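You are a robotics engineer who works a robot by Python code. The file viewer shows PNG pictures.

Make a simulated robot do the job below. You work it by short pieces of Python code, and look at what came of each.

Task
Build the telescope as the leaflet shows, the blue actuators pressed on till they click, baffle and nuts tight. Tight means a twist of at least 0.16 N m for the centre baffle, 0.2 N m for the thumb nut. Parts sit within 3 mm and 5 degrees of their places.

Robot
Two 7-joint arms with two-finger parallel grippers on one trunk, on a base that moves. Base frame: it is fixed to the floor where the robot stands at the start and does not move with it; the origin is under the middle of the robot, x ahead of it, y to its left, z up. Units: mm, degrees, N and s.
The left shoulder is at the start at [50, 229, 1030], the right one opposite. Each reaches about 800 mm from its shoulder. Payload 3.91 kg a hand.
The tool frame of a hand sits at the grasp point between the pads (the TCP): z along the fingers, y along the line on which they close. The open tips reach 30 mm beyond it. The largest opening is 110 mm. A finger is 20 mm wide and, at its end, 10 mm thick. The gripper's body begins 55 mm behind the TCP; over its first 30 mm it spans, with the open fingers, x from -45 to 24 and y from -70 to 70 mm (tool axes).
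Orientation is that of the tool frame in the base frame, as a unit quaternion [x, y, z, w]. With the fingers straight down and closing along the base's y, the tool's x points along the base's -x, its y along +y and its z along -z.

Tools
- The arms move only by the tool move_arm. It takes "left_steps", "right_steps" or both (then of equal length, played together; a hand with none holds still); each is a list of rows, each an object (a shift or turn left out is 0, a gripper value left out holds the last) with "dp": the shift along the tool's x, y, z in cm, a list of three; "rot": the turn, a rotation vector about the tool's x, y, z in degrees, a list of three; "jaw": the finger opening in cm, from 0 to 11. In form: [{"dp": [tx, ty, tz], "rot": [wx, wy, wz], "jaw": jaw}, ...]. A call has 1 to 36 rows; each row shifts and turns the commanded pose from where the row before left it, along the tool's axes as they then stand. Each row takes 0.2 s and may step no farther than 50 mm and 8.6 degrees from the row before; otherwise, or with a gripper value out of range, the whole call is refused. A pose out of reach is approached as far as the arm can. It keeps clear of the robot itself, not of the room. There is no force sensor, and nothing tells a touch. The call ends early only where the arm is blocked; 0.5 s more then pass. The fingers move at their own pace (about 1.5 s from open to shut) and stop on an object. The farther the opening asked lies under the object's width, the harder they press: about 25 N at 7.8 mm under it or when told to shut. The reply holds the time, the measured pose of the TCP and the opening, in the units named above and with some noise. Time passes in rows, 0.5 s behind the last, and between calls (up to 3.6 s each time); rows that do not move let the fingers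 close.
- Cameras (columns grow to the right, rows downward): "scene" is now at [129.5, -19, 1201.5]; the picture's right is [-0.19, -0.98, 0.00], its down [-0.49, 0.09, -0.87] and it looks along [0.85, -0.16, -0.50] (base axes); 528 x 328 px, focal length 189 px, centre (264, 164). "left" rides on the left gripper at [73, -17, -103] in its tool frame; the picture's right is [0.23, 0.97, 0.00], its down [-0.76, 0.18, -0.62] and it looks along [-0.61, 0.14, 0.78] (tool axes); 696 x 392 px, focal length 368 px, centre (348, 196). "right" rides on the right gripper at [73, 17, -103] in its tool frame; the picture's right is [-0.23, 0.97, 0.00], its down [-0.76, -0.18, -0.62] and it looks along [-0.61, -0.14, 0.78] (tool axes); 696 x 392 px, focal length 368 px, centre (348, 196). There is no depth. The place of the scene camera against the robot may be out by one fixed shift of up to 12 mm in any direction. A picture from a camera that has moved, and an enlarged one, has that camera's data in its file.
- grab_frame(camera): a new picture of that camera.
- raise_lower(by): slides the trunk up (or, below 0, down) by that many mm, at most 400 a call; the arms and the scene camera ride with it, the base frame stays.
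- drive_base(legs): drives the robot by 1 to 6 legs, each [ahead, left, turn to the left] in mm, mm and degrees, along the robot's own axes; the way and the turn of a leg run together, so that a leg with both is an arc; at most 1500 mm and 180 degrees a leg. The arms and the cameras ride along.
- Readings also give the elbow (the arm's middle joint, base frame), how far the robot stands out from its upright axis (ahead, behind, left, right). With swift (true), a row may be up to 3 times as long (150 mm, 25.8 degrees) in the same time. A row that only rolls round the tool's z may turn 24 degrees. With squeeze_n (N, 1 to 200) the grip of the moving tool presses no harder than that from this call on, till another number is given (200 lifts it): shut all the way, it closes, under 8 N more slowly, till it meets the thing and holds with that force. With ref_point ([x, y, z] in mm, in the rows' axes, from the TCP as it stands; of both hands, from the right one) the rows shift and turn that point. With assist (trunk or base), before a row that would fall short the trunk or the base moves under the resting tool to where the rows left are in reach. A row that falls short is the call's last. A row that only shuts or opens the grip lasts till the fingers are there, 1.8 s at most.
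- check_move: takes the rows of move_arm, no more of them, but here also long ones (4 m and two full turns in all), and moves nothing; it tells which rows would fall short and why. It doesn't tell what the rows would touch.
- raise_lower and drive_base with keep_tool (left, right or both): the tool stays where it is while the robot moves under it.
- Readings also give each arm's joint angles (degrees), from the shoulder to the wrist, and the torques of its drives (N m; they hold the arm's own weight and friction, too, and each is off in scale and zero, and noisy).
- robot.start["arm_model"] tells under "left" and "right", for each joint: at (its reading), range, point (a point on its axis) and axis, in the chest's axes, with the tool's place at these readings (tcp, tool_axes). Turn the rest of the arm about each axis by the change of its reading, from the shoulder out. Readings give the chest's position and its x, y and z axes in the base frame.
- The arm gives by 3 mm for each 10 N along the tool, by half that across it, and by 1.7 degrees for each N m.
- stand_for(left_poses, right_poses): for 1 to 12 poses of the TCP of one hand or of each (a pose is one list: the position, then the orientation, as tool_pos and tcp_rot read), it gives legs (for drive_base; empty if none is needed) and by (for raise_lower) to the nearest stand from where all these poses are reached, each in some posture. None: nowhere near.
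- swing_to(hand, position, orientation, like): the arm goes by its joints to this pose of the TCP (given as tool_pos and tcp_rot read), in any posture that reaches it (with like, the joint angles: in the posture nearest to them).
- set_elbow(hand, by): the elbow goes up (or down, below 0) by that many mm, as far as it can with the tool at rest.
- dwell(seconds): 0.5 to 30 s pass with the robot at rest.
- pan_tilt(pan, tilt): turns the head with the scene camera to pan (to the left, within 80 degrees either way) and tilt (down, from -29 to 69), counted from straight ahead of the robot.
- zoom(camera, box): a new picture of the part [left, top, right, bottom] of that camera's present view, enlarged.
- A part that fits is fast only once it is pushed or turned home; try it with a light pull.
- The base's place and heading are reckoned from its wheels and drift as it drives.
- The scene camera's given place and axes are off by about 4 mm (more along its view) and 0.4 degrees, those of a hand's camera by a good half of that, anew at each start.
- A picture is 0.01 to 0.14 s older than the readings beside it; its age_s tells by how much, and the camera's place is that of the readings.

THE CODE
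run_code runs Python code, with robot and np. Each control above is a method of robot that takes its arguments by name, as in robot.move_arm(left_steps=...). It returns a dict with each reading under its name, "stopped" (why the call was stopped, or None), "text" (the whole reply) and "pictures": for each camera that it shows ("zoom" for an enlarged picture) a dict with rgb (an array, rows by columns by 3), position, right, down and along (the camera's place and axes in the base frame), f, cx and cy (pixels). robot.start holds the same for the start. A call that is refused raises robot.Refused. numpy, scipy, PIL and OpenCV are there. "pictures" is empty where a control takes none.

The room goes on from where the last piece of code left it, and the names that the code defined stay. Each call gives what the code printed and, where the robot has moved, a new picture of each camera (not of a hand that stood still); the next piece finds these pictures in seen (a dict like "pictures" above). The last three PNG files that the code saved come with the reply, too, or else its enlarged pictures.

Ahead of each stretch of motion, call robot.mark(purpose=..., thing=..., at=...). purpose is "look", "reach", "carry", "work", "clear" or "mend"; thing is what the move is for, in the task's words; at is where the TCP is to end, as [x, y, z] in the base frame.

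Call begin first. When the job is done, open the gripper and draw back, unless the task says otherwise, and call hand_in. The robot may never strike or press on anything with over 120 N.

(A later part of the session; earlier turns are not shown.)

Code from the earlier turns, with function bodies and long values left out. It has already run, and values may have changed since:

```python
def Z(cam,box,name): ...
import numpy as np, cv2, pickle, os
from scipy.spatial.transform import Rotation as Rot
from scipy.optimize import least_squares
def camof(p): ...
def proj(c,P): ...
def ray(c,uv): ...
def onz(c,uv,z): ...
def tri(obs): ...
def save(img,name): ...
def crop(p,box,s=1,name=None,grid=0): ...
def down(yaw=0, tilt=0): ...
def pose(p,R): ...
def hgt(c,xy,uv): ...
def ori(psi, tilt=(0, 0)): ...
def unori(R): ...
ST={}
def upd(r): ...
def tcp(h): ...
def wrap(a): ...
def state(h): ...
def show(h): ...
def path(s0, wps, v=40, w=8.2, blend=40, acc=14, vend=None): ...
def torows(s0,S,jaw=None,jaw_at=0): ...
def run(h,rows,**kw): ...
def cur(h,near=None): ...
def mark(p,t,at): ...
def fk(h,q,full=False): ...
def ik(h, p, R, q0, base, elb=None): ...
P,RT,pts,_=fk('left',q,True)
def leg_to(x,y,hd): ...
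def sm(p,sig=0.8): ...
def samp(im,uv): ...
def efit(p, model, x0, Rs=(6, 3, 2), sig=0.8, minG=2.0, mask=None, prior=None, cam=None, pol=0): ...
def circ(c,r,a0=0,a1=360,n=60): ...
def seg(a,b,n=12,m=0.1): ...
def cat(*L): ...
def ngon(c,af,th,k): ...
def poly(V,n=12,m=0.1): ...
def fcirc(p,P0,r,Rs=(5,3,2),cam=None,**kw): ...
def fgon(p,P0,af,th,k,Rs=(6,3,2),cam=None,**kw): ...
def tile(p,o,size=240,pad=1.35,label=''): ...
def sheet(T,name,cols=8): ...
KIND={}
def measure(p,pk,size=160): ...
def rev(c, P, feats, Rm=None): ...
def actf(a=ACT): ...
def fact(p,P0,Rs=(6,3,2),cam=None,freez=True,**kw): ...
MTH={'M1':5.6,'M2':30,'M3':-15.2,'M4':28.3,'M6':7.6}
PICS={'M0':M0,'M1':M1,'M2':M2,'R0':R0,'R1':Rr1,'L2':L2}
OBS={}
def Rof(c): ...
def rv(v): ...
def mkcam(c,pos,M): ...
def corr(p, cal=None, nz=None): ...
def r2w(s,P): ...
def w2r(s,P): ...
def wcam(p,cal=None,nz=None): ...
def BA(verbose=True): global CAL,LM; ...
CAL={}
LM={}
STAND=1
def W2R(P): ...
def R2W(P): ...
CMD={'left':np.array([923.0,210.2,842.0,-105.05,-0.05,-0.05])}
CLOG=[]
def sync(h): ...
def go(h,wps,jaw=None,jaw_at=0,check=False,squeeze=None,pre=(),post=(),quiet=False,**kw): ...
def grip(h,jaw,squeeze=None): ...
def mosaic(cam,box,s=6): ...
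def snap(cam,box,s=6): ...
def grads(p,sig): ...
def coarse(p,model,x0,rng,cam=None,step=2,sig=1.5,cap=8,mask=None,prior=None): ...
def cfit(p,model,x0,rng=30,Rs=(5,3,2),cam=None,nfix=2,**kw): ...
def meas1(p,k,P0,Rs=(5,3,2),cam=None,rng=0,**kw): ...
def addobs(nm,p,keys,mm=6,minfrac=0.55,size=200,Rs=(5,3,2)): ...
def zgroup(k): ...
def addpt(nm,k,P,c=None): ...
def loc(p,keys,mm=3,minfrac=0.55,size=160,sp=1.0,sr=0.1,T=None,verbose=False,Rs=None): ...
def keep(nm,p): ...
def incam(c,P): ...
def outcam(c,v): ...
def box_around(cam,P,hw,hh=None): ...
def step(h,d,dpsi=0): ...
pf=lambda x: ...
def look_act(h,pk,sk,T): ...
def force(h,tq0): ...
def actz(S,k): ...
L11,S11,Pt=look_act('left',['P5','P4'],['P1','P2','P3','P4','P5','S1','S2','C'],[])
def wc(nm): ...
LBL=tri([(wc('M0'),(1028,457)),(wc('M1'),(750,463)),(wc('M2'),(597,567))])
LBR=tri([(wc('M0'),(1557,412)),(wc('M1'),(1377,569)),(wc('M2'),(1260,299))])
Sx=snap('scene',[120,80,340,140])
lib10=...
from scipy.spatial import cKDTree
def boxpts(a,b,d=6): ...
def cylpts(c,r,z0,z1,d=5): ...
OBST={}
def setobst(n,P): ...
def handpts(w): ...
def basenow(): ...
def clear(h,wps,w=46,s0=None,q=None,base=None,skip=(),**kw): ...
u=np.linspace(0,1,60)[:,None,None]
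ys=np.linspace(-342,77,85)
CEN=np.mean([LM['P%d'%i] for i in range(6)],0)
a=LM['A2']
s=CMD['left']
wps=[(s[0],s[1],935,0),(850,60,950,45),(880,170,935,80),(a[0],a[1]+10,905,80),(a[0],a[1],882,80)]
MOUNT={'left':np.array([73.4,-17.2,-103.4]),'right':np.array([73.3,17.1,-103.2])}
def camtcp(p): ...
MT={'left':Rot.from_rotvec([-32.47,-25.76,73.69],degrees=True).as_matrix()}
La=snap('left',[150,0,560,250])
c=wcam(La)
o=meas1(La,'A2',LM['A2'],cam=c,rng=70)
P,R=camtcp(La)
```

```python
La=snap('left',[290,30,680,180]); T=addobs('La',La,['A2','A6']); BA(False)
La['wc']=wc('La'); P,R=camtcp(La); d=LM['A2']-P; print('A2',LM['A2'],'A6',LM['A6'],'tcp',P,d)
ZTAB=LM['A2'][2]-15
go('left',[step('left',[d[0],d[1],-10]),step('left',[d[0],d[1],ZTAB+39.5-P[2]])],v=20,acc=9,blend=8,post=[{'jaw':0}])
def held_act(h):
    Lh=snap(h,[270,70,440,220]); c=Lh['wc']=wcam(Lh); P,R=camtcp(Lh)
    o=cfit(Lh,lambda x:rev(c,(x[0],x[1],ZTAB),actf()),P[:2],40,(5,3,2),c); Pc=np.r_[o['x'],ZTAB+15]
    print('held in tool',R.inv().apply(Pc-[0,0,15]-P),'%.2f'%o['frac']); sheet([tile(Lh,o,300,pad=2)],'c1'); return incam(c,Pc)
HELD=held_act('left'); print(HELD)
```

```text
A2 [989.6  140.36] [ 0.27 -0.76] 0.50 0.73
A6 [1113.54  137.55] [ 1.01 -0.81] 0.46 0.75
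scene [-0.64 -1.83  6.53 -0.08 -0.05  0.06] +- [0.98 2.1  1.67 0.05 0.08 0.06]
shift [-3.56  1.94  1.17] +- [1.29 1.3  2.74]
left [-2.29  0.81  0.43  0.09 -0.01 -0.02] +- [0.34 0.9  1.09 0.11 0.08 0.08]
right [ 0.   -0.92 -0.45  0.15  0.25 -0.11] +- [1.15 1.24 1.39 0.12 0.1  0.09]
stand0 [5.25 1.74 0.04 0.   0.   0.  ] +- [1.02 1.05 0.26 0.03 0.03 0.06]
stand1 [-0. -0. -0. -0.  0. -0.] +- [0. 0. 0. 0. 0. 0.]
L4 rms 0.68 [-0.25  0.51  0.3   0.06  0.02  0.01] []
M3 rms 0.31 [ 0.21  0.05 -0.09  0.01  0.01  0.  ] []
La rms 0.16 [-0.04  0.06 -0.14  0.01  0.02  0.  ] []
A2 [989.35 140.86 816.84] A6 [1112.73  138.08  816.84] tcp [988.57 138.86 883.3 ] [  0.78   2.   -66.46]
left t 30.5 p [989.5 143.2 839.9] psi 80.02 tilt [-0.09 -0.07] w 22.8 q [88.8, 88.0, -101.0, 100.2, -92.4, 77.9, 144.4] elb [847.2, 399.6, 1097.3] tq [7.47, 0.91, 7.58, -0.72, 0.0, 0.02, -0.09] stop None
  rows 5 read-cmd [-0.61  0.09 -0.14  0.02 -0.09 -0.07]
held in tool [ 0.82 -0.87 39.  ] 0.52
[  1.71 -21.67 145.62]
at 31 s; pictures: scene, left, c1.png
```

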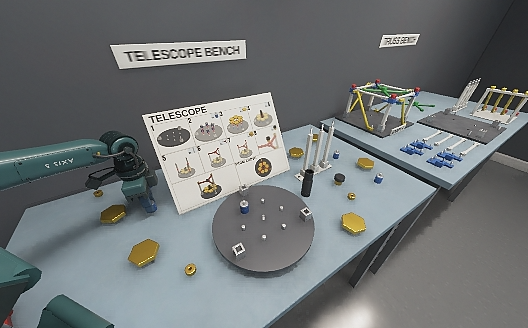

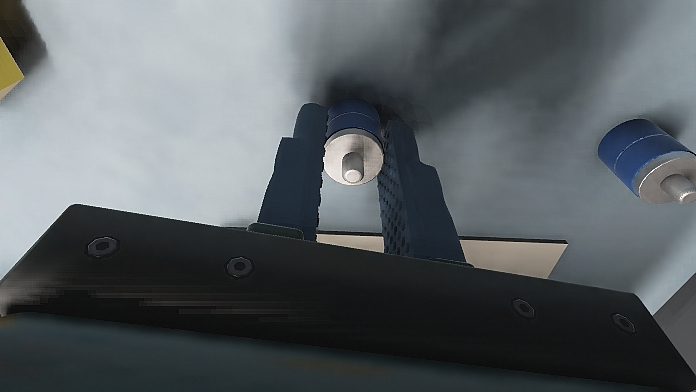

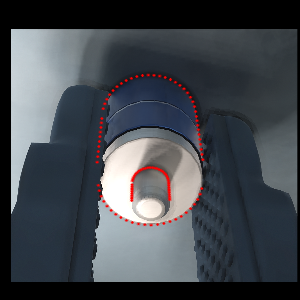

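```python
def intool(h,v):
    d=CAL[h]; return MOUNT[h]+MT[h]@d[:3]+MT[h]@rv(d[3:6])@v
def over(h,P,psi,v):
    # TCP state that puts the held point v (camera frame) at P (landmark frame)
    return np.r_[W2R(P)-ori(psi).apply(intool(h,v)),psi]
def trim(h,g=0.35):
    e=CLOG[-1][2]; CMD[h]+=g*e
PK=['P0','P1','P2','P3','P4','P5','C','S0','S1','S2']; DONE=['P0']
def look_act(h,k,show=True):
    T=[]; keys=[x for x in PK if x not in DONE and x!=k]
    Lh=snap(h,[60,10,640,280]); c=loc(Lh,keys,T=T)
    P0=outcam(c,HELD); oh=cfit(Lh,lambda x:rev(c,(x[0],x[1],P0[2]-15),actf()),P0[:2],0,(6,3,2),c); T.append(tile(Lh,oh,160))
    Ph=np.r_[oh['x'],P0[2]]
    S=snap('scene',box_around('scene',LM['C'],62,58)); cs=loc(S,keys,mm=2.5)
    o=cfit(S,lambda x:rev(cs,(x[0],x[1],Ph[2]-15),actf()),Ph[:2],6,(3,2),cs); T.append(tile(S,o,160))
    Ps=np.r_[o['x'],Ph[2]]; Pt,e=tri([(c,proj(c,Ph)),(cs,proj(cs,Ps))]); g=LM[k]+[0,0,15]
    print('to pin: hand',g-Ph,'%.2f'%oh['frac'],'scene',g-Ps,'%.2f'%o['frac'],'tri',g-Pt,'%.2f'%e[0])
    if show: sheet(T,'c1',10)
    return Lh,S,g-Ph,g-Pt
s=CMD['left']; t=over('left',LM['P1']+[0,0,20],10,HELD)
wps=[(s[0],s[1]+5,900,80),(880,160,930,78),(t[0]+10,t[1]+30,935,20),(t[0],t[1],925,10),t]
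clear('left',wps,24,blend=[25,60,40,20])
mark('carry','second actuator',t-[0,0,17,0])
go('left',wps,blend=[25,60,40,20]); trim('left')
Lb,Sb,dh,dt=look_act('left','P1')
```

```text
clear(hand,arm): {'leaf': (19, 33), 'A2': (2, 999), 'S1': (32, 999), 'aP0': (26, 999)} ikerr 0.0 j7 131..155 elbz 1095 q [ 91.  52. -95. 121. -92.  86. 131.] rows 15
left t 34.0 p [757.9 -56.4 892.1] psi 10.21 tilt [ 0.01 -0.11] w 22.7 q [92.6, 51.9, -97.0, 120.6, -91.3, 84.9, 130.8] elb [892.3, 211.4, 1108.7] tq [12.5, 0.5, 7.26, -0.52, -0.01, 0.07, -0.04] stop None
  rows 15 read-cmd [ 1.15  0.68  1.13  0.21  0.01 -0.11]
left nz [2.15 1.33 0.59 0.04 0.03 0.02] {'P2': 2.8, 'P4': 0.5, 'C': 0.8, 'S1': 0.7}
scene nz [-0.79 -0.19  0.41  0.04 -0.06  0.04] {'P2': 0.3, 'P3': 0.2, 'P4': 0.3, 'P5': 1.3, 'C': 0.7, 'S0': 18.4, 'S1': 0.8, 'S2': 0.5}
to pin: hand [-1.99  0.11 -6.27] 0.47 scene [-1.27  0.16 -6.27] 0.63 tri [-1.68  0.28 -5.69] 0.03
at 34 s; pictures: scene, left, c1.png
```

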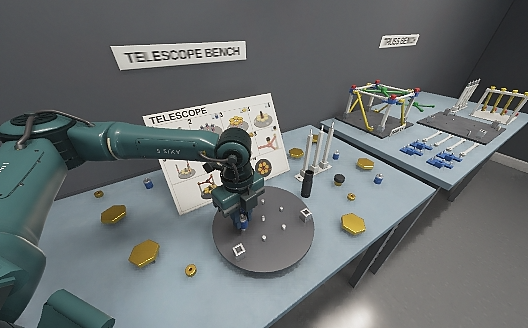

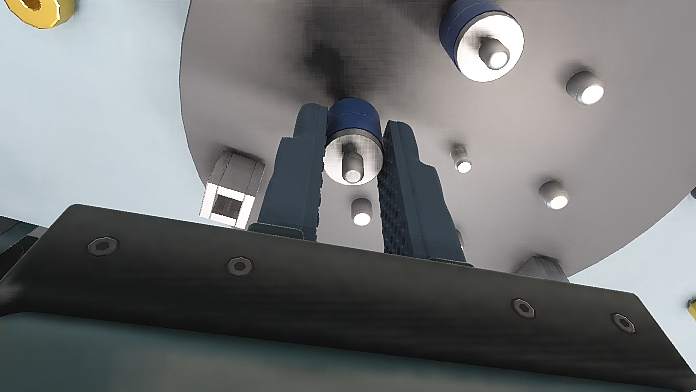

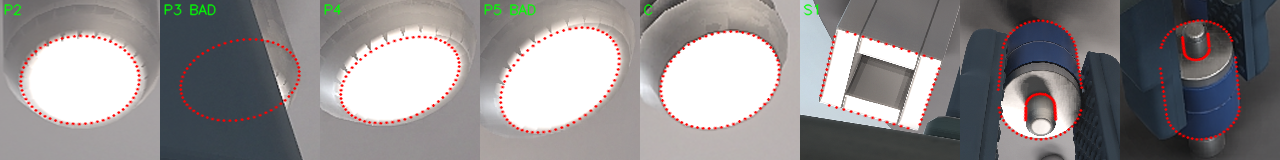

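```python
def press_act(h,k,d,name):
    seat=d[2]-11.0; tq0=np.array(ST[h+'_joint torques']); a=step(h,[d[0],d[1],0])
    mark('work',name,step(h,[d[0],d[1],seat]))
    go(h,[a+[0,0,d[2]+2.5,0,0,0],a+[0,0,seat-7.5,0,0,0]],v=5,acc=2.5,blend=1.5,quiet=True); print('  press F',force(h,tq0),ST[h+'_grip_width'])
    S=snap('scene',box_around('scene',LM['C'],62,58)); loc(S,[x for x in PK if x not in DONE and x!=k and x!='S0'],mm=2.5); z1=actz(S,k); print('  pressed',z1['x'],'%.2f'%z1['frac'])
    return tq0,z1
def pull_act(h,k,tq0,up=9.5):
    go(h,[step(h,[0,0,up])],v=5,acc=3,quiet=True); print('  pull F',force(h,tq0))
    S=snap('scene',box_around('scene',LM['C'],62,58)); loc(S,[x for x in PK if x not in DONE and x!=k and x!='S0'],mm=2.5); z2=actz(S,k); print('  pulled',z2['x'],'%.2f'%z2['frac'])
    sheet([tile(S,z2,400,pad=2.5)],'c1'); return S
tq0,z1=press_act('left','P1',dt,'second actuator')
loc(S11,['P1','P2','P3','P4','P5','S1','S2','C']); print('ref',actz(S11,'P0')['x'])
if z1['x'][2]<837: Sp=pull_act('left','P1',tq0)
```

```text
rows 6 read-cmd [ 0.13  0.26  6.93  0.14 -0.08 -0.43]
  press F [ -3.85  -4.83 -18.99] 23.0
scene nz [-0.42  0.08  0.2   0.   -0.03  0.02] {'P2': 0.3, 'P3': 0.2, 'P4': 0.1, 'P5': 1.2, 'C': 0.3, 'S1': 0.1, 'S2': 0.4}
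  pressed [757.44 -56.04 836.27] 0.71
scene nz [ 0.01 -0.02  0.01  0.01  0.01  0.  ] {'P1': 0.2, 'P2': 0.1, 'P3': 0.3, 'P4': 0.3, 'P5': 0.4, 'S1': 0.0, 'S2': 0.2, 'C': 0.2}
ref [809.41 -86.09 836.05]
  rows 3 read-cmd [ 0.23  0.26 -2.67  0.25 -0.09 -0.31]
  pull F [-2.42  0.09  6.29]
scene nz [-0.23  0.06  0.1   0.01 -0.02  0.02] {'P2': 0.2, 'P3': 0.1, 'P4': 0.2, 'P5': 0.8, 'C': 0.3, 'S1': 0.2, 'S2': 0.3}
  pulled [757.45 -56.02 836.3 ] 0.66
at 36 s; pictures: scene, left, c1.png
```

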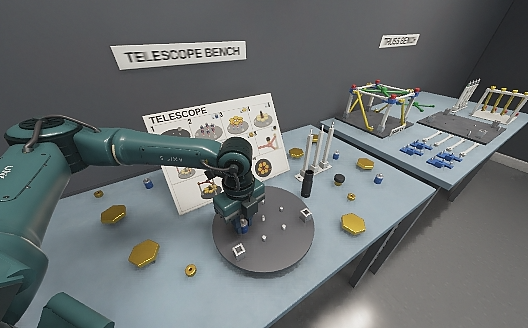

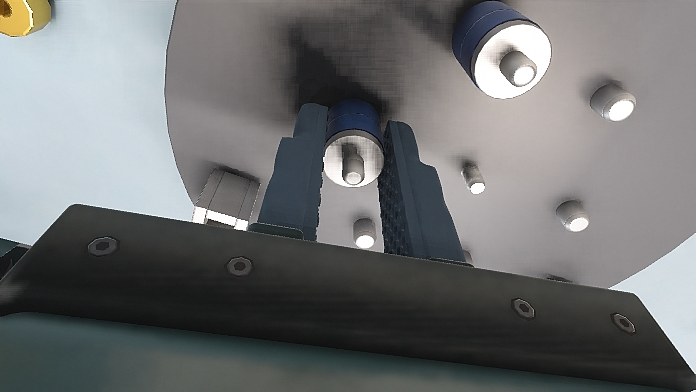

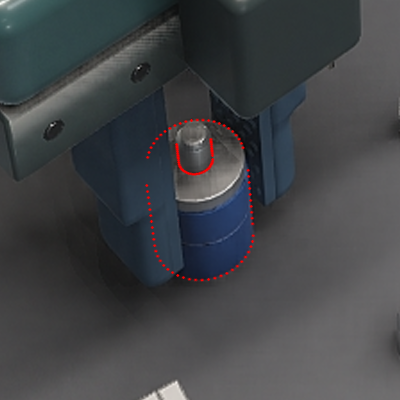

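```python
DONE.append('P1'); OBST.pop('A2'); setobst('aP1',cylpts(LM['P1'],12,835,875))
setobst('leafbase',boxpts((922,-342,800),(1080,77,808),8)); setobst('wall',boxpts((1215,-800,800),(1220,600,1400),20))
s=CMD['left']; a=W2R(LM['A6'])
wps=[(s[0],s[1],935,10),(850,110,945,60),(930,185,930,80),(a[0]-10,a[1]+25,905,80),(a[0],a[1],882,80)]
q=clear('left',wps,42,blend=[25,60,60,40]); clear('left',[(a[0],a[1],840,80)],42,s0=wps[-1],q=q)
go('left',wps,blend=[25,60,60,40],check=True)
```

```text
clear(hand,arm): {'leaf': (40, 20), 'A6': (14, 999), 'S1': (26, 999), 'aP0': (26, 999), 'aP1': (9, 999), 'wall': (30, 47)} ikerr 0.0 j7 123..150 elbz 1096 q [ 91.  74. -98.  64. -87.  84. 123.] rows 17
clear(hand,arm): {'leaf': (43, 20), 'A6': (8, 134), 'wall': (30, 47)} ikerr 0.0 j7 122..123 elbz 1091 q [  86.   72. -100.   63.  -85.   78.  122.] rows 3
17 rows: every row is in reach
at 36 s; pictures: scene
```

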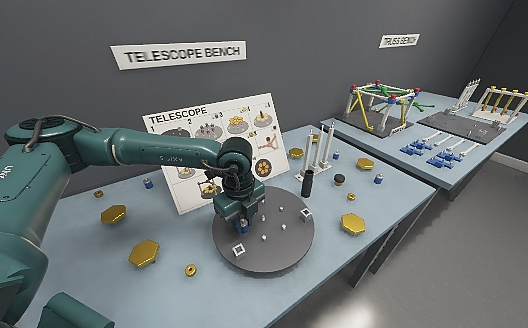

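```python
mark('clear','second actuator',[s[0],s[1],935]); grip('left',42)
mark('reach','third actuator',[a[0],a[1],840])
go('left',wps,blend=[25,60,60,40]); trim('left')
def look_pick(h,k,box=[200,0,500,220]):
    Lh=snap(h,box); c=Lh['wc']=wcam(Lh); o=meas1(Lh,k,LM[k],cam=c,rng=70); P,R=camtcp(Lh)
    print(k,'seen-expected',(o['P']-LM[k])[:2],o['x'][2:],'%.2f'%o['frac'],'part-tcp',o['P']-P); sheet([tile(Lh,o,300,pad=2)],'c1')
    return Lh,o,o['P']-P
Lc,o,d=look_pick('left','A6')
```

```text
left t 37.1 p [755.3 -57.3 877.2] psi 10.21 tilt [0.11 0.01] w 41.7 q [90.6, 51.3, -97.7, 120.5, -93.4, 83.7, 131.5] elb [894.5, 210.0, 1101.2] tq [12.52, -0.04, 7.42, -0.7, 0.04, 0.08, -0.13] stop None
left t 41.0 p [1113.6  139.3  881.7] psi 79.86 tilt [0.18 0.15] w 41.7 q [91.9, 72.8, -99.0, 63.3, -86.3, 84.1, 121.9] elb [878.3, 324.6, 1101.4] tq [11.22, 0.55, 6.51, -0.98, -0.11, -0.04, -0.02] stop None
  rows 17 read-cmd [ 0.87  1.22 -0.3  -0.14  0.18  0.15]
A6 seen-expected [0.02 0.49] [] 0.66 part-tcp [  0.34   0.93 -65.73]
at 41 s; pictures: scene, left, c1.png
```

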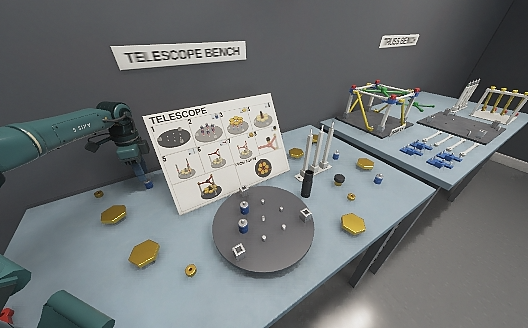

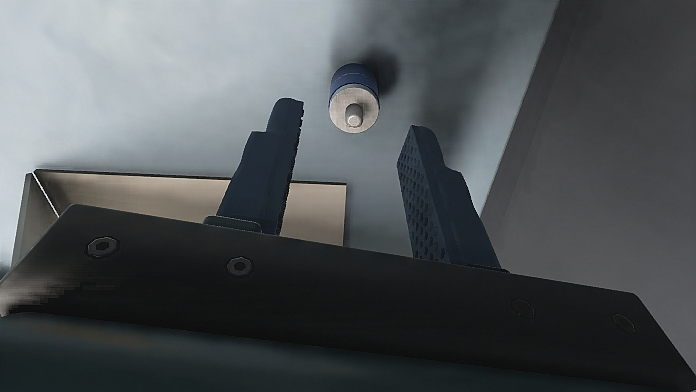

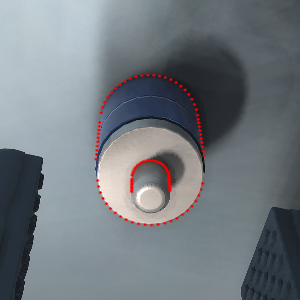

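```python
go('left',[step('left',[d[0],d[1],-10]),step('left',[d[0],d[1],d[2]-15+39.5])],v=20,acc=9,blend=8,post=[{'jaw':0}],quiet=True); print(ST['left_grip_width'])
HELD=held_act('left'); OBST.pop('A6')
assert 22<ST['left_grip_width']<24.5
s=CMD['left']; t=over('left',LM['P2']+[0,0,20],0,HELD)
wps=[(s[0]-3,s[1]+10,900,80),(920,185,935,75),(t[0]+20,t[1]+50,940,12),(t[0],t[1],925,0),t]
clear('left',wps,24,blend=[25,70,40,20])
mark('carry','third actuator',t-[0,0,17,0])
go('left',wps,blend=[25,70,40,20]); trim('left')
PK=['P0','P1','P2','P3','P4','P5','C','S1','S2']
Lb,Sb,dh,dt=look_act('left','P2')
```

```text
rows 5 read-cmd [-1.38  0.06  0.13 -0.09  0.11  0.1 ]
23.1
held in tool [ 1.59 -0.64 38.78] 0.46
clear(hand,arm): {'leaf': (35, 26), 'S1': (31, 999), 'aP1': (32, 999), 'wall': (29, 47)} ikerr 0.0 j7 122..145 elbz 1095 q [ 91.  41. -95. 120. -92.  86. 131.] rows 18
left t 46.9 p [703.6 -88.  891.2] psi 0.11 tilt [ 0.   -0.11] w 23.1 q [94.0, 40.7, -98.2, 119.9, -90.2, 83.6, 131.0] elb [883.9, 152.1, 1113.6] tq [13.17, 0.91, 7.23, -0.62, 0.0, 0.02, -0.03] stop None
  rows 18 read-cmd [-0.21 -1.39  0.45  0.11  0.   -0.11]
left nz [ 2.66  1.23  1.09  0.06 -0.09  0.04] {'P3': 0.8, 'P4': 1.3, 'S1': 0.4, 'S2': 0.5}
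scene nz [ 0.35  0.1  -0.07  0.    0.04  0.03] {'P3': 0.8, 'C': 10.2, 'S1': 0.7, 'S2': 0.6}
to pin: hand [-0.2   0.89 -5.46] 0.53 scene [ 0.16  0.58 -5.46] 0.62 tri [-0.04  0.83 -5.12] 0.11
at 47 s; pictures: scene, left, c1.png
```

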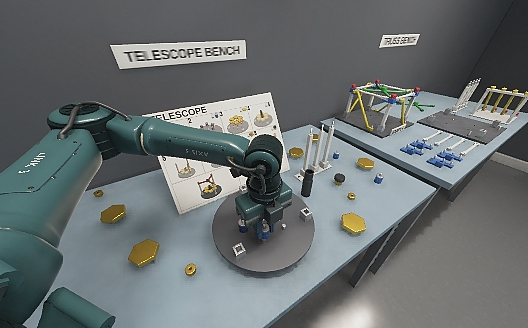

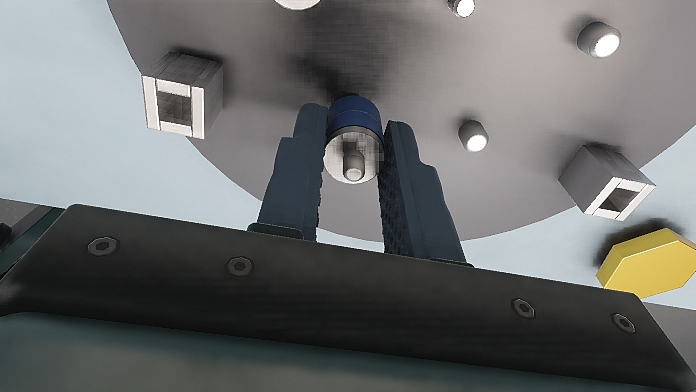

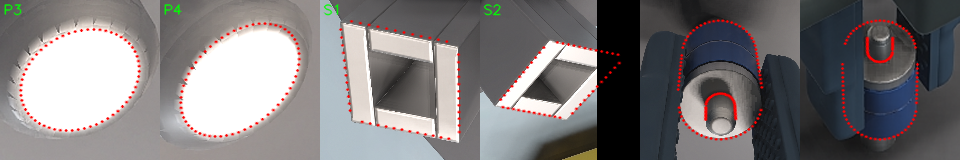

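```python
tq0,z1=press_act('left','P2',dt,'third actuator')
if z1['x'][2]<837: Sp=pull_act('left','P2',tq0,9.2)
```

```text
rows 6 read-cmd [-0.4   0.47  6.21  0.19 -0.34  0.04]
  press F [  1.71  -1.76 -18.65] 23.1
scene nz [-0.07  0.23  0.15 -0.   -0.    0.01] {'P3': 0.1, 'S1': 0.2, 'S2': 0.1}
  pressed [705.52 -85.82 836.25] 0.62
  rows 3 read-cmd [-0.4   0.47 -3.09  0.19 -0.23  0.04]
  pull F [0.28 0.07 7.08]
scene nz [-0.15  0.23  0.09  0.    0.01  0.01] {'P3': 0.1, 'S1': 0.2, 'S2': 0.1}
  pulled [705.5  -85.85 836.28] 0.60
at 49 s; pictures: scene, left, c1.png
```

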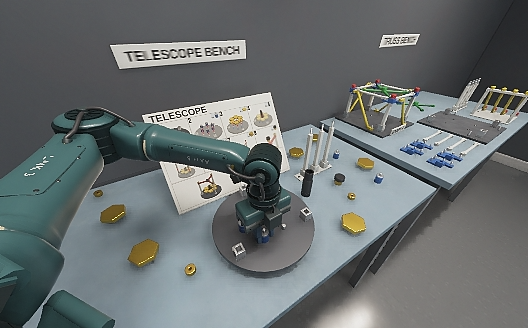

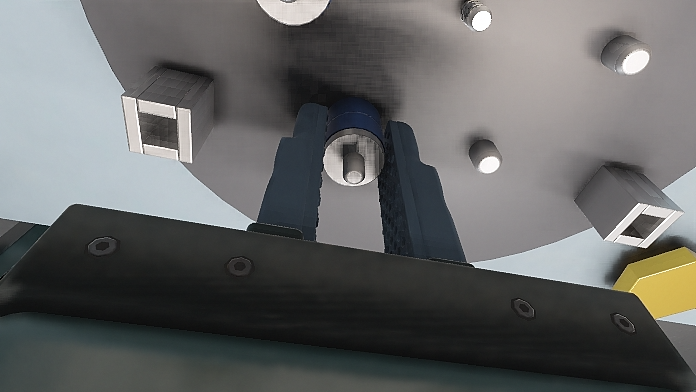

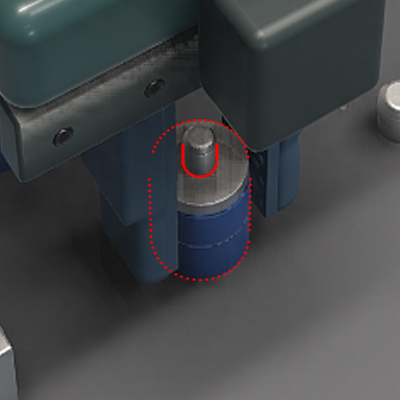

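```python
DONE.append('P2'); setobst('aP2',cylpts(LM['P2'],12,835,875))
s=CMD['left']; mark('clear','third actuator',[s[0],s[1],985]); grip('left',42)
go('left',[(s[0],s[1],985,0)],quiet=True)
def drive(x,y,hd):
    global STAND
    b0=np.array(ST['robot x, y, heading']); ch0=np.array(ST['chest position'])
    r=upd(robot.drive_base(legs=[leg_to(x,y,hd)])); b1=np.array(ST['robot x, y, heading']); print(b1,r['stopped'],ST['stands out'],ST['chest position'])
    CAL['stand%d'%(STAND+1)]=CAL['stand%d'%STAND].copy(); STAND+=1
    for h in CMD: CMD[h]=cur(h,CMD[h][3]+b1[2]-b0[2])
CMD['right']=cur('right',128)
mark('reach','fourth actuator',[727,-509,1214])
drive(360,-200,10)
upd(robot.pan_tilt(pan=-22,tilt=38)); print(CMD)
M4=snap('scene',[100,100,460,290]); save(M4['rgb'],'M4')
```

```text
left t 50.0 p [704.7 -87.3 877.5] psi 0.34 tilt [-0.23 -0.  ] w 41.9 q [92.3, 40.8, -99.0, 119.9, -92.4, 82.5, 131.2] elb [884.6, 151.5, 1107.3] tq [12.33, -0.15, 6.75, -0.96, 0.0, 0.04, -0.09] stop None
  rows 5 read-cmd [-0.9  -1.23 -0.1   0.23 -0.23 -0.  ]
[ 356.9 -195.3   10.1] None [433.0, 295.0, 474.0, 559.0] [358.2, -192.1, 1102.1]
{'left': array([705.9 ,  -0.7 , 984.  ,  62.26,  -0.2 ,  -0.12]), 'right': array([ 726.8 , -498.8 , 1215.1 ,  190.1 ,   -0.11,   -0.01])}
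at 57 s; pictures: scene, right, left
```

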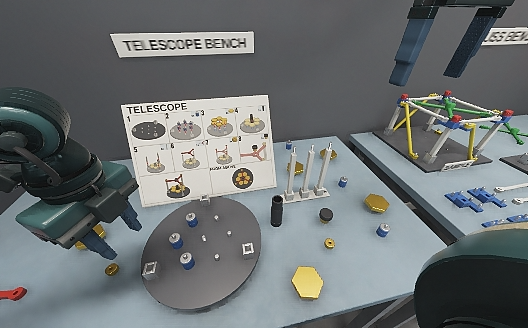

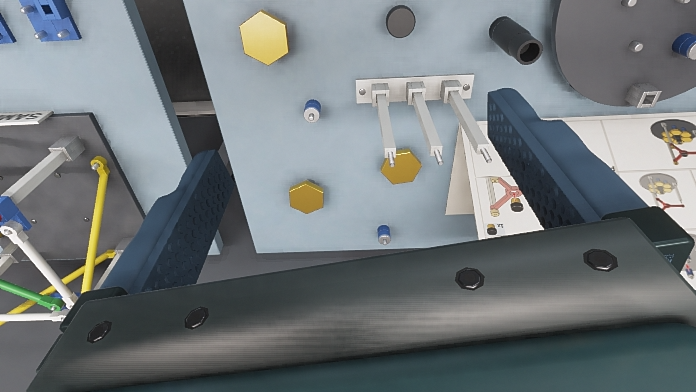

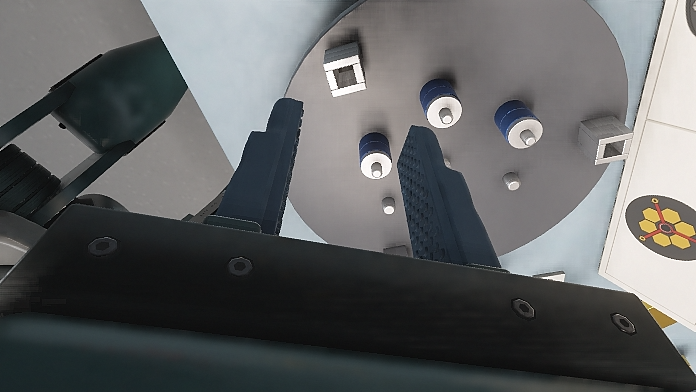

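```python
def register(p,keys,mm=14):
    c=wcam(p); A=[];B=[]
    for k in keys:
        pp=c['f']/((LM[k]-c['position'])@c['along']); o=meas1(p,k,LM[k],cam=c,rng=int(mm*pp),Rs=(3,2)); print(k,(o['P']-LM[k])[:2],'%.2f'%o['frac'])
        if o['frac']>0.6: A.append(W2R(o['P']));B.append(LM[k])
    s0=CAL['stand%d'%STAND]
    f=lambda x:np.r_[(r2w(np.array([x[0],x[1],0,0,0,x[2]]),np.array(A))-np.array(B))[:,:2].ravel(),0.3*(x[2]-s0[5])]
    x=least_squares(f,s0[[0,1,5]]).x; CAL['stand%d'%STAND]=np.array([x[0],x[1],0,0,0,x[2]]); print('stand',x,f(x))
register(M4,['M3','M4','S1','S2'])
for i in range(6): KIND['T%d'%i]=('a',0,851); LM['T%d'%i]=np.r_[LM['P%d'%i][:2],851.2]
for i in range(1,7): KIND['M%d'%i]=('g',57.5,824,6)
MTH['M5']=OBS['M1']['M5']['x'][3]; print(MTH)
T=addobs('M4',M4,['P3','P4','P5','C','S1','S2','T0','T1','T2','M3','M4','N1','N2','A3','A4','A5','B','D'],mm=2,Rs=(3,2),size=140)
R4=snap('right',[220,0,696,260]); T+=addobs('R4',R4,['M4','M5','M6','A3','A4','B','D','P5','T0','S0'],mm=5,size=140)
L4b=snap('left',[300,20,660,240]); T+=addobs('L4b',L4b,['S1','T0','T1','T2','P3','P5','S0'],mm=5,size=140)
sheet(T,'c1',12)
```

```text
M3 [-3.97 -0.12] 0.68
M4 [-3.53 -0.39] 1.00
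S1 [-4.06  0.17] 1.00
S2 [-3.85 -0.11] 1.00
stand [ 3.97  0.08 -0.04] [-0.14  0.05  0.11 -0.33 -0.02  0.28  0.05  0.   -0.01]
{'M1': 5.6, 'M2': 30, 'M3': -15.2, 'M4': 28.3, 'M6': 7.6, 'M5': np.float64(24.767406691923046)}
P3 [ 705.32 -145.88    4.26] [-0.03 -0.01] 0.22 1.00
P4 [ 757.2  -175.89    4.32] [-0.07 -0.01] 0.27 1.00
P5 [ 809.31 -145.91    4.47] [0.16 0.12] 0.23 1.00
C [ 757.64 -115.84    2.94] [-0.02  0.23] 0.09 1.00
S1 [700.7  -17.03  21.96   0.14] [-0.02  0.28] 0.22 1.00
S2 [ 700.38 -214.53   21.88    0.13] [0.05 0.  ] 0.13 1.00
T0 [809.21 -86.05] [-0.13  0.21] 0.28 0.99
T1 [757.37 -56.02] [-0.04  0.09] 0.30 0.96
T2 [705.47 -85.93] [0.03 0.03] 0.38 0.97
M3 [ 625.65 -326.86   56.38  -15.24] [-0.14  0.04] 0.08 0.68
M4 [ 783.62 -610.99   57.8    28.19] [ 0.12 -0.34] 0.19 1.00
N1 [741.12  88.53   3.69] [-0.13  0.27] 0.40 0.83
N2 [ 697.48 -415.86    3.68] [0.06 0.01] 0.17 1.00
A3 [1146.19 -453.29] [0.52 0.19] 0.29 0.71
A4 [ 888.33 -561.53] [ 0.33 -0.04] 0.30 0.90
A5 [ 700.88 -568.3 ] [ 0.25 -0.1 ] 0.35 0.87
B [ 791.17 -303.54   10.42] [ 0.22 -0.34] 0.24 1.00
D [ 770.33 -439.36   16.94] [ 0.47 -0.19] 0.36 0.78
M4 [ 787.28 -609.04   56.62   28.4 ] [3.78 1.62] 0.07 1.00
M5 [1052.14 -586.41   57.72   25.03] [4.44 2.06] 0.09 1.00
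M6 [ 996.11 -425.75   57.29    7.65] [4.35 2.78] 0.31 0.92
A3 [1150.83 -450.86] [5.16 2.62] 0.35 0.88
A4 [ 892.29 -559.37] [4.29 2.12] 0.24 0.77
B [ 794.99 -301.01   10.44] [4.05 2.2 ] 0.25 0.90
D [ 772.   -437.32   18.01] [2.14 1.85] 0.42 0.33
P5 [ 812.93 -143.15    4.33] [3.78 2.89] 0.51 0.85
T0 [813.03 -83.04] [3.69 3.22] 0.27 0.27
S0 [ 875.28 -112.45   21.66   -0.12] [4.49 3.86] 0.39 0.98
S1 [701.28 -15.1   22.03   0.14] [0.56 2.21] 0.25 0.60
T0 [814.39 -87.19] [ 5.06 -0.93] 0.52 0.29
T1 [760.45 -55.18] [3.04 0.93] 0.51 0.29
T2 [706.4  -78.92] [0.96 7.04] 0.37 0.78
P3 [ 706.12 -138.95    4.15] [0.78 6.93] 0.42 0.68
P5 [ 810.2  -139.77    4.04] [1.05 6.26] 0.43 0.50
S0 [ 873.08 -114.61   22.18    0.19] [2.29 1.69] 0.37 0.62
at 57 s; pictures: c1.png
```

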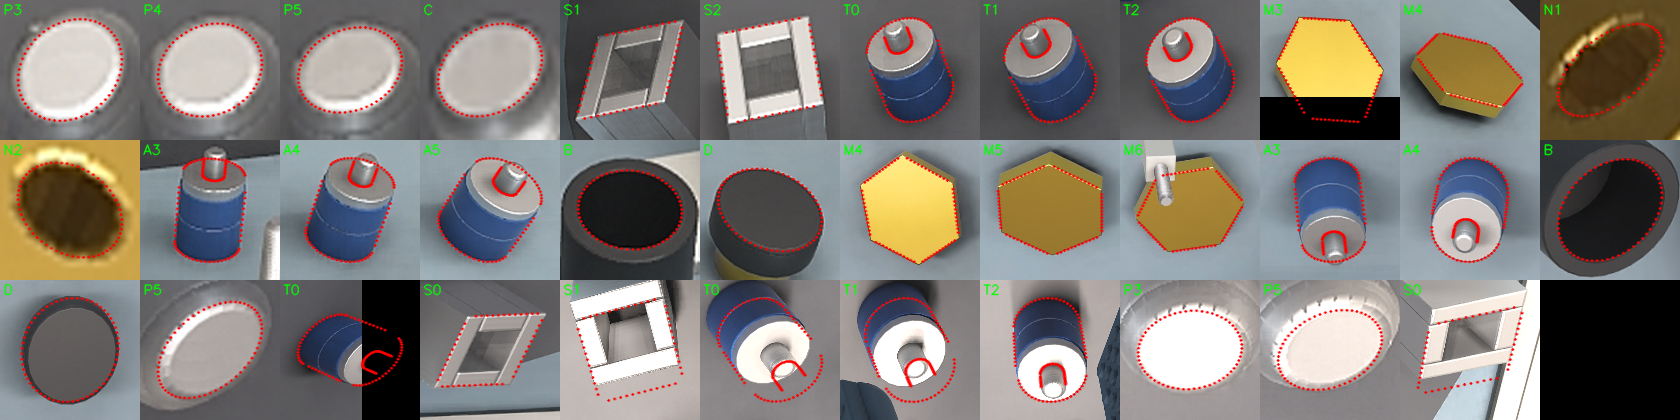

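```python
s=open('/workdir/lib6.py').read()
s=s.replace("pos=pos+rv([0,0,hd])@cal['shift']","pos=pos+rv([0,0,hd])@cal['shift'][:3]+cal['shift'][3:]")
s=s.replace("add('shift',g('shift',3),[6,6,6])","add('shift',g('shift',6),[6,6,6,6,6,.01])")
s=s.replace("add('n'+nm,g('n'+nm,6),[.3,.3,.3,.06,.06,.06])","add('n'+nm,g('n'+nm,6),[.4,.4,.4,.06,.06,.06] if p['cam']=='scene' else [.9,.9,.7,.1,.1,.1])")
s=s.replace("def zgroup(k): return k if k in('C','B','D') else k[0]","def zgroup(k): return k if (k in('C','B','D') or k[0]=='X') else k[0]")
open('/workdir/lib6.py','w').write(s); exec(s)
CAL['shift']=np.r_[CAL['shift'][:3],0,0,0]
T=addobs('L4b',L4b,['S1','T0','T1','T2','P3','P5','S0'],mm=10,size=140); sheet(T,'c1')
keep('Lb',Lb); keep('Sb',Sb); PICS['Lc']=Lc; OBS['Lc']={'A6':meas1(Lc,'A6',LM['A6'],cam=wcam(Lc),rng=40)}
OBS['M4'].pop('M3'); OBS['M0'].pop('B',None)
BA()
```

```text
S1 [701.02 -10.22  21.57   0.16] [0.3 7.1] 0.29 0.98
T0 [810.29 -79.01] [0.95 7.25] 0.37 0.67
T1 [758.34 -49.  ] [0.93 7.11] 0.45 0.71
T2 [706.4  -78.91] [0.96 7.05] 0.36 0.76
P3 [ 706.12 -138.92    4.16] [0.78 6.95] 0.45 0.68
P5 [ 810.02 -139.26    4.23] [0.87 6.78] 0.45 0.70
S0 [ 873.11 -109.88   22.12    0.15] [2.32 6.43] 0.43 0.90
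scene [-1.05 -2.26  6.17 -0.1  -0.02  0.06] +- [1.11 2.06 1.75 0.04 0.09 0.06]
shift [ 2.04  0.49  2.04 -6.    4.79  0.  ] +- [1.28 1.29 2.68 1.41 1.4  0.01]
left [-1.47  0.12  0.62 -0.01 -0.07 -0.03] +- [0.47 0.9  1.08 0.1  0.09 0.09]
right [ 0.01 -0.93 -1.76  0.14  0.28 -0.07] +- [1.23 1.19 1.36 0.09 0.1  0.1 ]
stand0 [-0.37 -2.36  0.04  0.   -0.    0.  ] +- [1.52 1.4  0.26 0.03 0.03 0.05]
stand1 [-0.  0.  0. -0.  0.  0.] +- [0. 0. 0. 0. 0. 0.]
stand2 [ 0.64 -7.22 -0.14  0.    0.01 -0.1 ] +- [1.14 1.09 0.26 0.03 0.03 0.06]
ZA [814.95] +- [1.47]
ZB [897.09] +- [1.4]
ZC [847.49] +- [1.47]
ZD [832.84] +- [1.49]
ZH [811.36] +- [1.48]
ZM [822.55] +- [1.46]
ZN [815.12] +- [1.49]
ZP [845.14] +- [1.44]
ZS [861.18] +- [1.43]
ZT [849.12] +- [1.45]
ZX1 [890.05] +- [1.42]
M0 rms 0.22 [-0.04 -0.23  0.04  0.01 -0.   -0.02] []
M1 rms 0.23 [-0.04  0.19 -0.04  0.   -0.01 -0.01] []
M2 rms 0.33 [-0.31 -0.08  0.07  0.   -0.01 -0.  ] []
R0 rms 0.17 [ 0.16 -0.25 -0.03 -0.01 -0.   -0.02] []
R1 rms 0.20 [ 0.26  0.44  0.28  0.02 -0.06  0.05] []
L2 rms 0.20 [ 0.07 -0.57  0.16 -0.01  0.06 -0.07] []
L3 rms 0.11 [ 0.91  0.1  -0.49 -0.01 -0.07 -0.02] []
L6 rms 0.44 [-0.86 -0.8  -0.07 -0.1   0.04  0.04] []
S6 rms 0.21 [ 0.05 -0.02 -0.01 -0.    0.01  0.  ] []
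L4 rms 0.09 [-0.32  0.7   0.25  0.03  0.01  0.01] []
M3 rms 0.28 [ 0.23  0.01 -0.03  0.    0.02 -0.01] []
La rms 0.09 [-0.62  0.33 -0.5   0.03  0.04 -0.01] []
M4 rms 0.24 [ 0.07  0.08 -0.07  0.    0.    0.02] []
R4 rms 0.36 [-0.86 -0.23 -0.21  0.02  0.1   0.02] []
L4b rms 0.51 [ 0.49 -0.25 -0.34 -0.03  0.06  0.01] []
Lb rms 0.63 [ 0.92  0.48  0.92  0.04 -0.07  0.04] []
Sb rms 0.12 [ 0.01  0.06  0.04  0.   -0.01  0.01] []
Lc rms 0.01 [-0.02 -0.07  0.02 -0.    0.   -0.  ] []
at 57 s; pictures: c1.png
```

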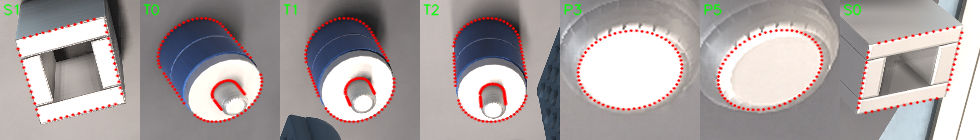

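```python
def refresh():
    global ZTAB,CEN
    ZTAB=LM['A3'][2]-15
    for i in range(6):
        if 'T%d'%i not in {k for o in OBS.values() for k in o}: LM['T%d'%i]=np.r_[LM['P%d'%i][:2],LM['T0'][2]]
    CEN=np.mean([LM['P%d'%i] for i in range(6)],0)
refresh(); print(ZTAB,CEN,LM['S0'],LM['S1'],LM['S2'],LM['A5'])
def actz(S,k):
    cs=S['wc']; u=ray(cs,proj(cs,LM[k]))[:2]
    o=efit(S,lambda x:rev(cs,x,actf()),np.r_[LM[k][:2],LM['T0'][2]-15],(4,3,2,2),cam=cs,prior=lambda x:np.array([(x[:2]-LM[k][:2])@u*100]))
    o['gap']=o['x'][2]-(LM['T0'][2]-15); return o
def go2(wl,wr,jl=None,jr=None,kl={},kr={},post_l=(),post_r=()):
    Sl=path(CMD['left'],wl,**kl); Sr=path(CMD['right'],wr,**kr)
    rl=torows(CMD['left'],Sl,jl)+list(post_l); rr=torows(CMD['right'],Sr,jr)+list(post_r); n=max(len(rl),len(rr))
    rl+=[{'dp':[0,0,0]}]*(n-len(rl)); rr+=[{'dp':[0,0,0]}]*(n-len(rr))
    c=robot.check_move(left_steps=rl,right_steps=rr)['text']
    if 'every row is in reach' not in c: print(c); return None
    r=upd(robot.move_arm(left_steps=rl,right_steps=rr)); CMD['left']=Sl[-1].copy(); CMD['right']=Sr[-1].copy()
    for h in('left','right'):
        e=cur(h,CMD[h][3])-CMD[h]; CLOG.append((h,CMD[h].copy(),e)); trim(h); show(h); print('  read-cmd',e)
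    return r
a=W2R(LM['A5']); wr=[(a[0],a[1],960,85),(a[0],a[1],880,70)]
clear('right',wr,42); clear('left',[(640,230,985,40)],42)
mark('reach','fourth actuator',[a[0],a[1],839])
go2([(640,230,985,40)],wr,jr=42,jl=76,kr=dict(blend=30))
Ra,o,d=look_pick('right','A5')
```

```text
799.9526777559938 [ 755.68 -117.82  845.14] [ 870.53 -117.86  861.18] [698.64 -18.28 861.18] [ 698.18 -217.06  861.18] [ 698.25 -573.37  814.95]
clear(hand,arm): {'A5': (12, 999), 'M4': (38, 999)} ikerr 0.0 j7 -148..-35 elbz 1135 q [ 32. 111. -50. 129. -86.  66. -35.] rows 17
clear(hand,arm): {} ikerr 0.0 j7 68..127 elbz 1116 q [103.  83. -90. 120. -82. 101.  68.] rows 8
left t 60.5 p [637.3 230.7 985.7] psi 40.13 tilt [ 0.33 -0.24] w 76.0 q [101.3, 82.9, -87.3, 120.8, -82.0, 101.2, 68.6] elb [367.9, 352.0, 1113.5] tq [7.52, -1.8, 6.76, -1.36, -0.03, 0.02, -0.06] stop None
  read-cmd [-2.7   0.7   0.7   0.13  0.33 -0.24]
right t 60.5 p [ 701.7 -566.6  878. ] psi 70.30 tilt [ 0.16 -0.03] w 41.9 q [17.8, 115.9, -41.5, 128.9, -82.5, 58.2, -36.6] elb [477.6, -691.8, 1226.0] tq [4.13, 9.81, 4.45, -0.15, -0.2, -0.19, 0.02] stop None
  read-cmd [ 3.3  -0.36 -2.    0.3   0.16 -0.03]
A5 seen-expected [-0.23 -3.76] [] 0.67 part-tcp [ -1.74  -1.65 -63.68]
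at 60 s; pictures: scene, right, left, c1.png
```

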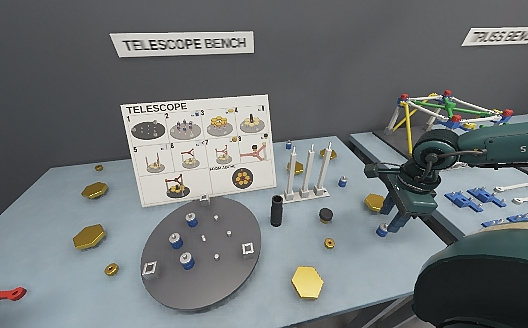

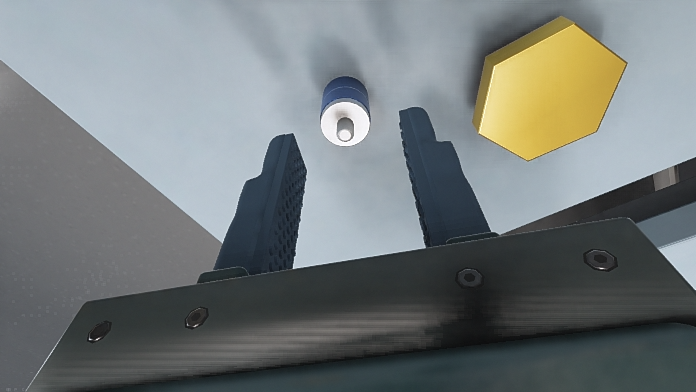

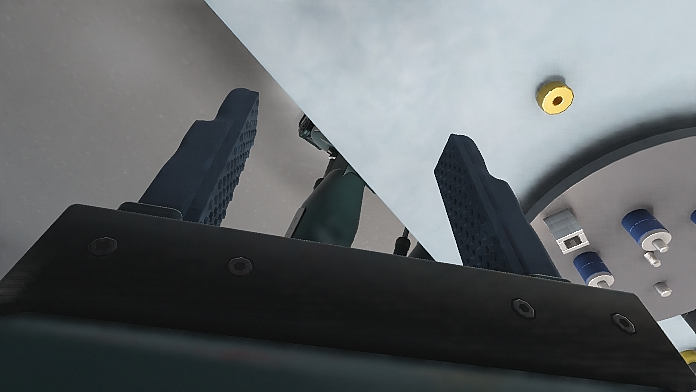

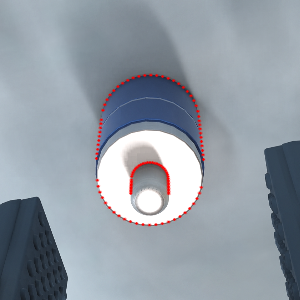

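```python
Ra=snap('right',[290,0,660,190]); T=addobs('Ra',Ra,['A5','M4'],mm=8); BA(False); refresh()
Ra['wc']=wc('Ra'); P,R=camtcp(Ra); d=LM['A5']-P; print(P,d)
go('right',[step('right',[d[0],d[1],-10]),step('right',[d[0],d[1],d[2]-15+39.5])],v=20,acc=9,blend=8,post=[{'jaw':0}],quiet=True); print(ST['right_grip_width'])
HELD=held_act('right')
```

```text
A5 [ 698.02 -577.13] [-0.23 -3.75] 0.47 0.68
M4 [ 781.85 -620.24   57.46   28.33] [ 0.19 -3.81] 0.19 0.67
scene [-1.07 -2.41  6.16 -0.1   0.02  0.08] +- [1.11 2.06 1.74 0.04 0.07 0.05]
shift [ 0.93  0.29  2.22 -5.73  4.36  0.  ] +- [1.06 1.04 2.67 1.37 1.37 0.01]
left [-1.41  0.28  0.68 -0.02 -0.1  -0.  ] +- [0.44 0.87 1.04 0.1  0.08 0.08]
right [-1.23 -1.64 -2.33  0.13  0.25 -0.03] +- [0.74 0.95 1.09 0.09 0.09 0.08]
stand0 [-0.46 -1.25  0.05 -0.   -0.01  0.01] +- [1.2  1.22 0.26 0.03 0.03 0.05]
stand1 [-0.  0.  0. -0.  0.  0.] +- [0. 0. 0. 0. 0. 0.]
stand2 [ 0.62 -6.35 -0.16  0.01  0.01 -0.1 ] +- [0.98 0.97 0.25 0.03 0.03 0.06]
Sb rms 0.13 [ 0.01  0.06  0.04  0.   -0.01  0.01] []
Lc rms 0.01 [ 0.05  0.03 -0.01  0.   -0.    0.  ] []
Ra rms 0.16 [-0.03  0.62 -0.45  0.03 -0.01 -0.03] []
[ 699.71 -573.92  878.07] [ -2.21   0.05 -63.22]
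  rows 5 read-cmd [-0.55 -0.38 -1.08  0.26 -0.06  0.01]
23.0
held in tool [ 0.45  0.44 38.75] 0.74
at 62 s; pictures: scene, right, c1.png
```

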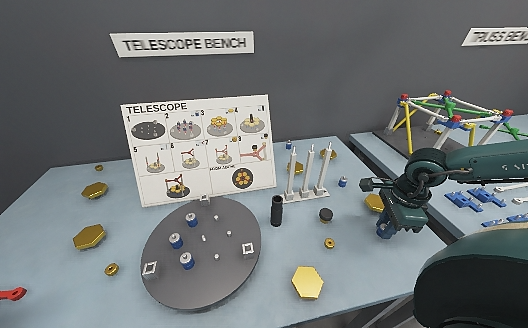

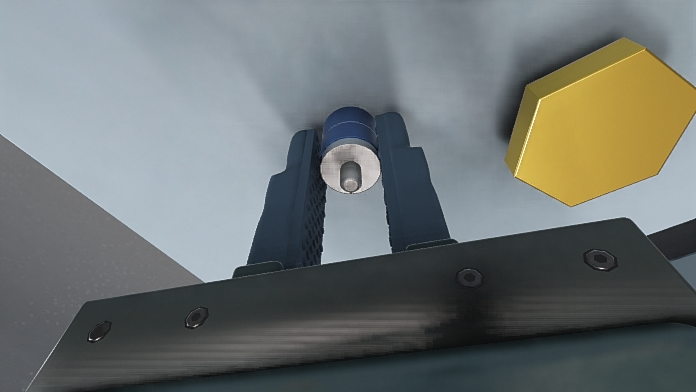

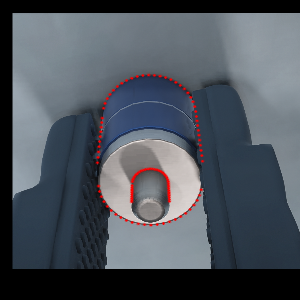

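```python
OBST.pop('A5'); PK=['P0','P1','P2','P3','P4','P5','C','S0','S1','S2','T0','T1','T2']
s=CMD['right']; t=over('right',LM['P3']+[0,0,20],20,HELD)
wps=[(s[0],s[1],915,68),(t[0]-10,t[1]-90,935,30),(t[0],t[1],925,20),t]
clear('right',wps,24,blend=[35,60,20])
mark('carry','fourth actuator',t-[0,0,17,0])
go('right',wps,blend=[35,60,20]); trim('right')
Rb,Sb2,dh,dt=look_act('right','P3')
```

```text
clear(hand,arm): {'M4': (38, 999), 'S2': (26, 999), 'aP2': (19, 999)} ikerr 68.2 j7 -35..78 elbz 1203 q [-66. 147.  63. 126. -82.  53.  78.] rows 15
right t 67.7 p [ 701.6 -140.8  888.2] psi 20.15 tilt [0. 0.] w 23.0 q [87.6, 18.9, -91.7, 113.1, -93.0, 88.5, 84.2] elb [759.0, -438.7, 1086.3] tq [12.77, -0.09, 6.0, 1.12, -0.12, -0.02, -0.05] stop None
  rows 15 read-cmd [-0.14  0.69 -0.71  0.15  0.    0.  ]
right nz [-0.33  1.88 -0.02  0.05  0.01 -0.  ] {'S2': 0.1, 'T2': 0.2}
scene nz [-0.09 -0.05 -0.09  0.01 -0.02 -0.  ] {'P4': 0.9, 'S1': 0.2, 'S2': 0.8, 'T2': 0.5}
to pin: hand [ 0.91 -0.51 -4.45] 0.67 scene [ 2.21 -0.5  -4.45] 0.38 tri [ 1.59 -0.54 -3.36] 0.12
at 68 s; pictures: scene, right, c1.png
```

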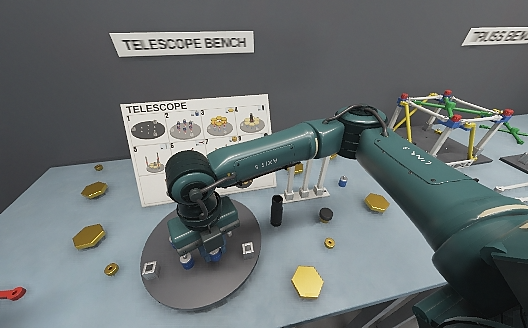

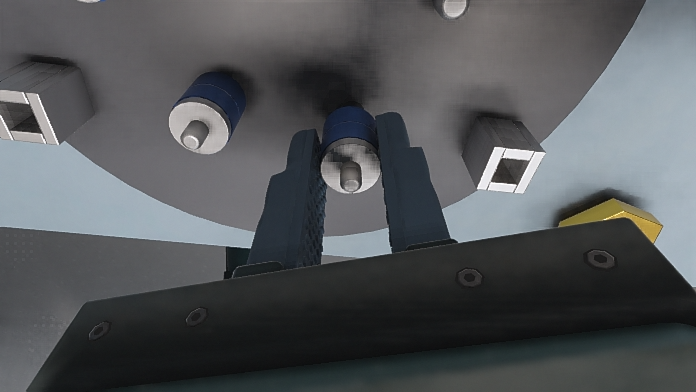

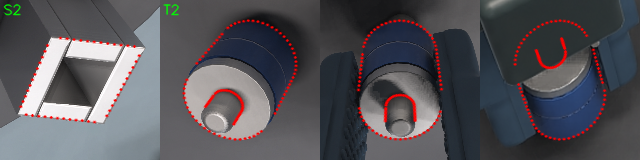

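```python
def press_act(h,k,d,name):
    seat=d[2]-11.0; tq0=np.array(ST[h+'_joint torques']); a=step(h,[d[0],d[1],0])
    mark('work',name,step(h,[d[0],d[1],seat]))
    go(h,[a+[0,0,min(d[2]+2.5,-0.5),0,0,0],a+[0,0,seat-7.5,0,0,0]],v=5,acc=2.5,blend=1.5,quiet=True); print('  press F',force(h,tq0),ST[h+'_grip_width'])
    return tq0,seatcheck(h,k)
def seatcheck(h,k):
    keys=[x for x in PK if x not in DONE and x!=k]
    S=snap('scene',box_around('scene',LM['C'],62,58)); loc(S,keys,mm=2.5); z1=actz(S,k)
    Lh=snap(h,[10,10,690,280]); loc(Lh,keys); z2=actz(Lh,k)
    print('  gap scene %.2f (%.2f) hand %.2f (%.2f)'%(z1['gap'],z1['frac'],z2['gap'],z2['frac'])); sheet([tile(S,z1,300,pad=2),tile(Lh,z2,300,pad=2)],'c1')
    return z1['gap'],z2['gap']
def pull_act(h,k,tq0,up=9.3):
    go(h,[step(h,[0,0,up])],v=5,acc=3,quiet=True); print('  pull F',force(h,tq0)); return seatcheck(h,k)
keep('Rb',Rb)
tq0,g=press_act('right','P3',(dh+dt)/2,'fourth actuator')
if min(g)<0.8: pull_act('right','P3',tq0)
```

```text
rows 6 read-cmd [ 1.36 -0.32  4.04  0.23  0.23  0.04]
  press F [  2.06  -0.82 -14.09] 23.1
scene nz [ 0.52 -0.06 -0.4   0.05  0.05 -0.01] {'P4': 11.4, 'S1': 0.8, 'S2': 2.0}
right nz [-1.33 -0.56  1.45 -0.03  0.04 -0.01] {'S2': 0.2}
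  gap scene 0.02 (0.28) hand -0.37 (0.26)
  rows 3 read-cmd [ 1.36 -0.32 -5.26  0.23  0.23  0.04]
  pull F [-1.47 -4.28  8.29]
scene nz [ 0.09 -0.07  0.33  0.03  0.08 -0.09] {'P4': 9.4, 'S1': 1.0, 'S2': 2.0}
right nz [-0.69  0.17  1.93 -0.01  0.05  0.05] {'P4': 0.7, 'S2': 0.7}
  gap scene -0.43 (0.30) hand -0.33 (0.57)
at 70 s; pictures: scene, right, c1.png
```

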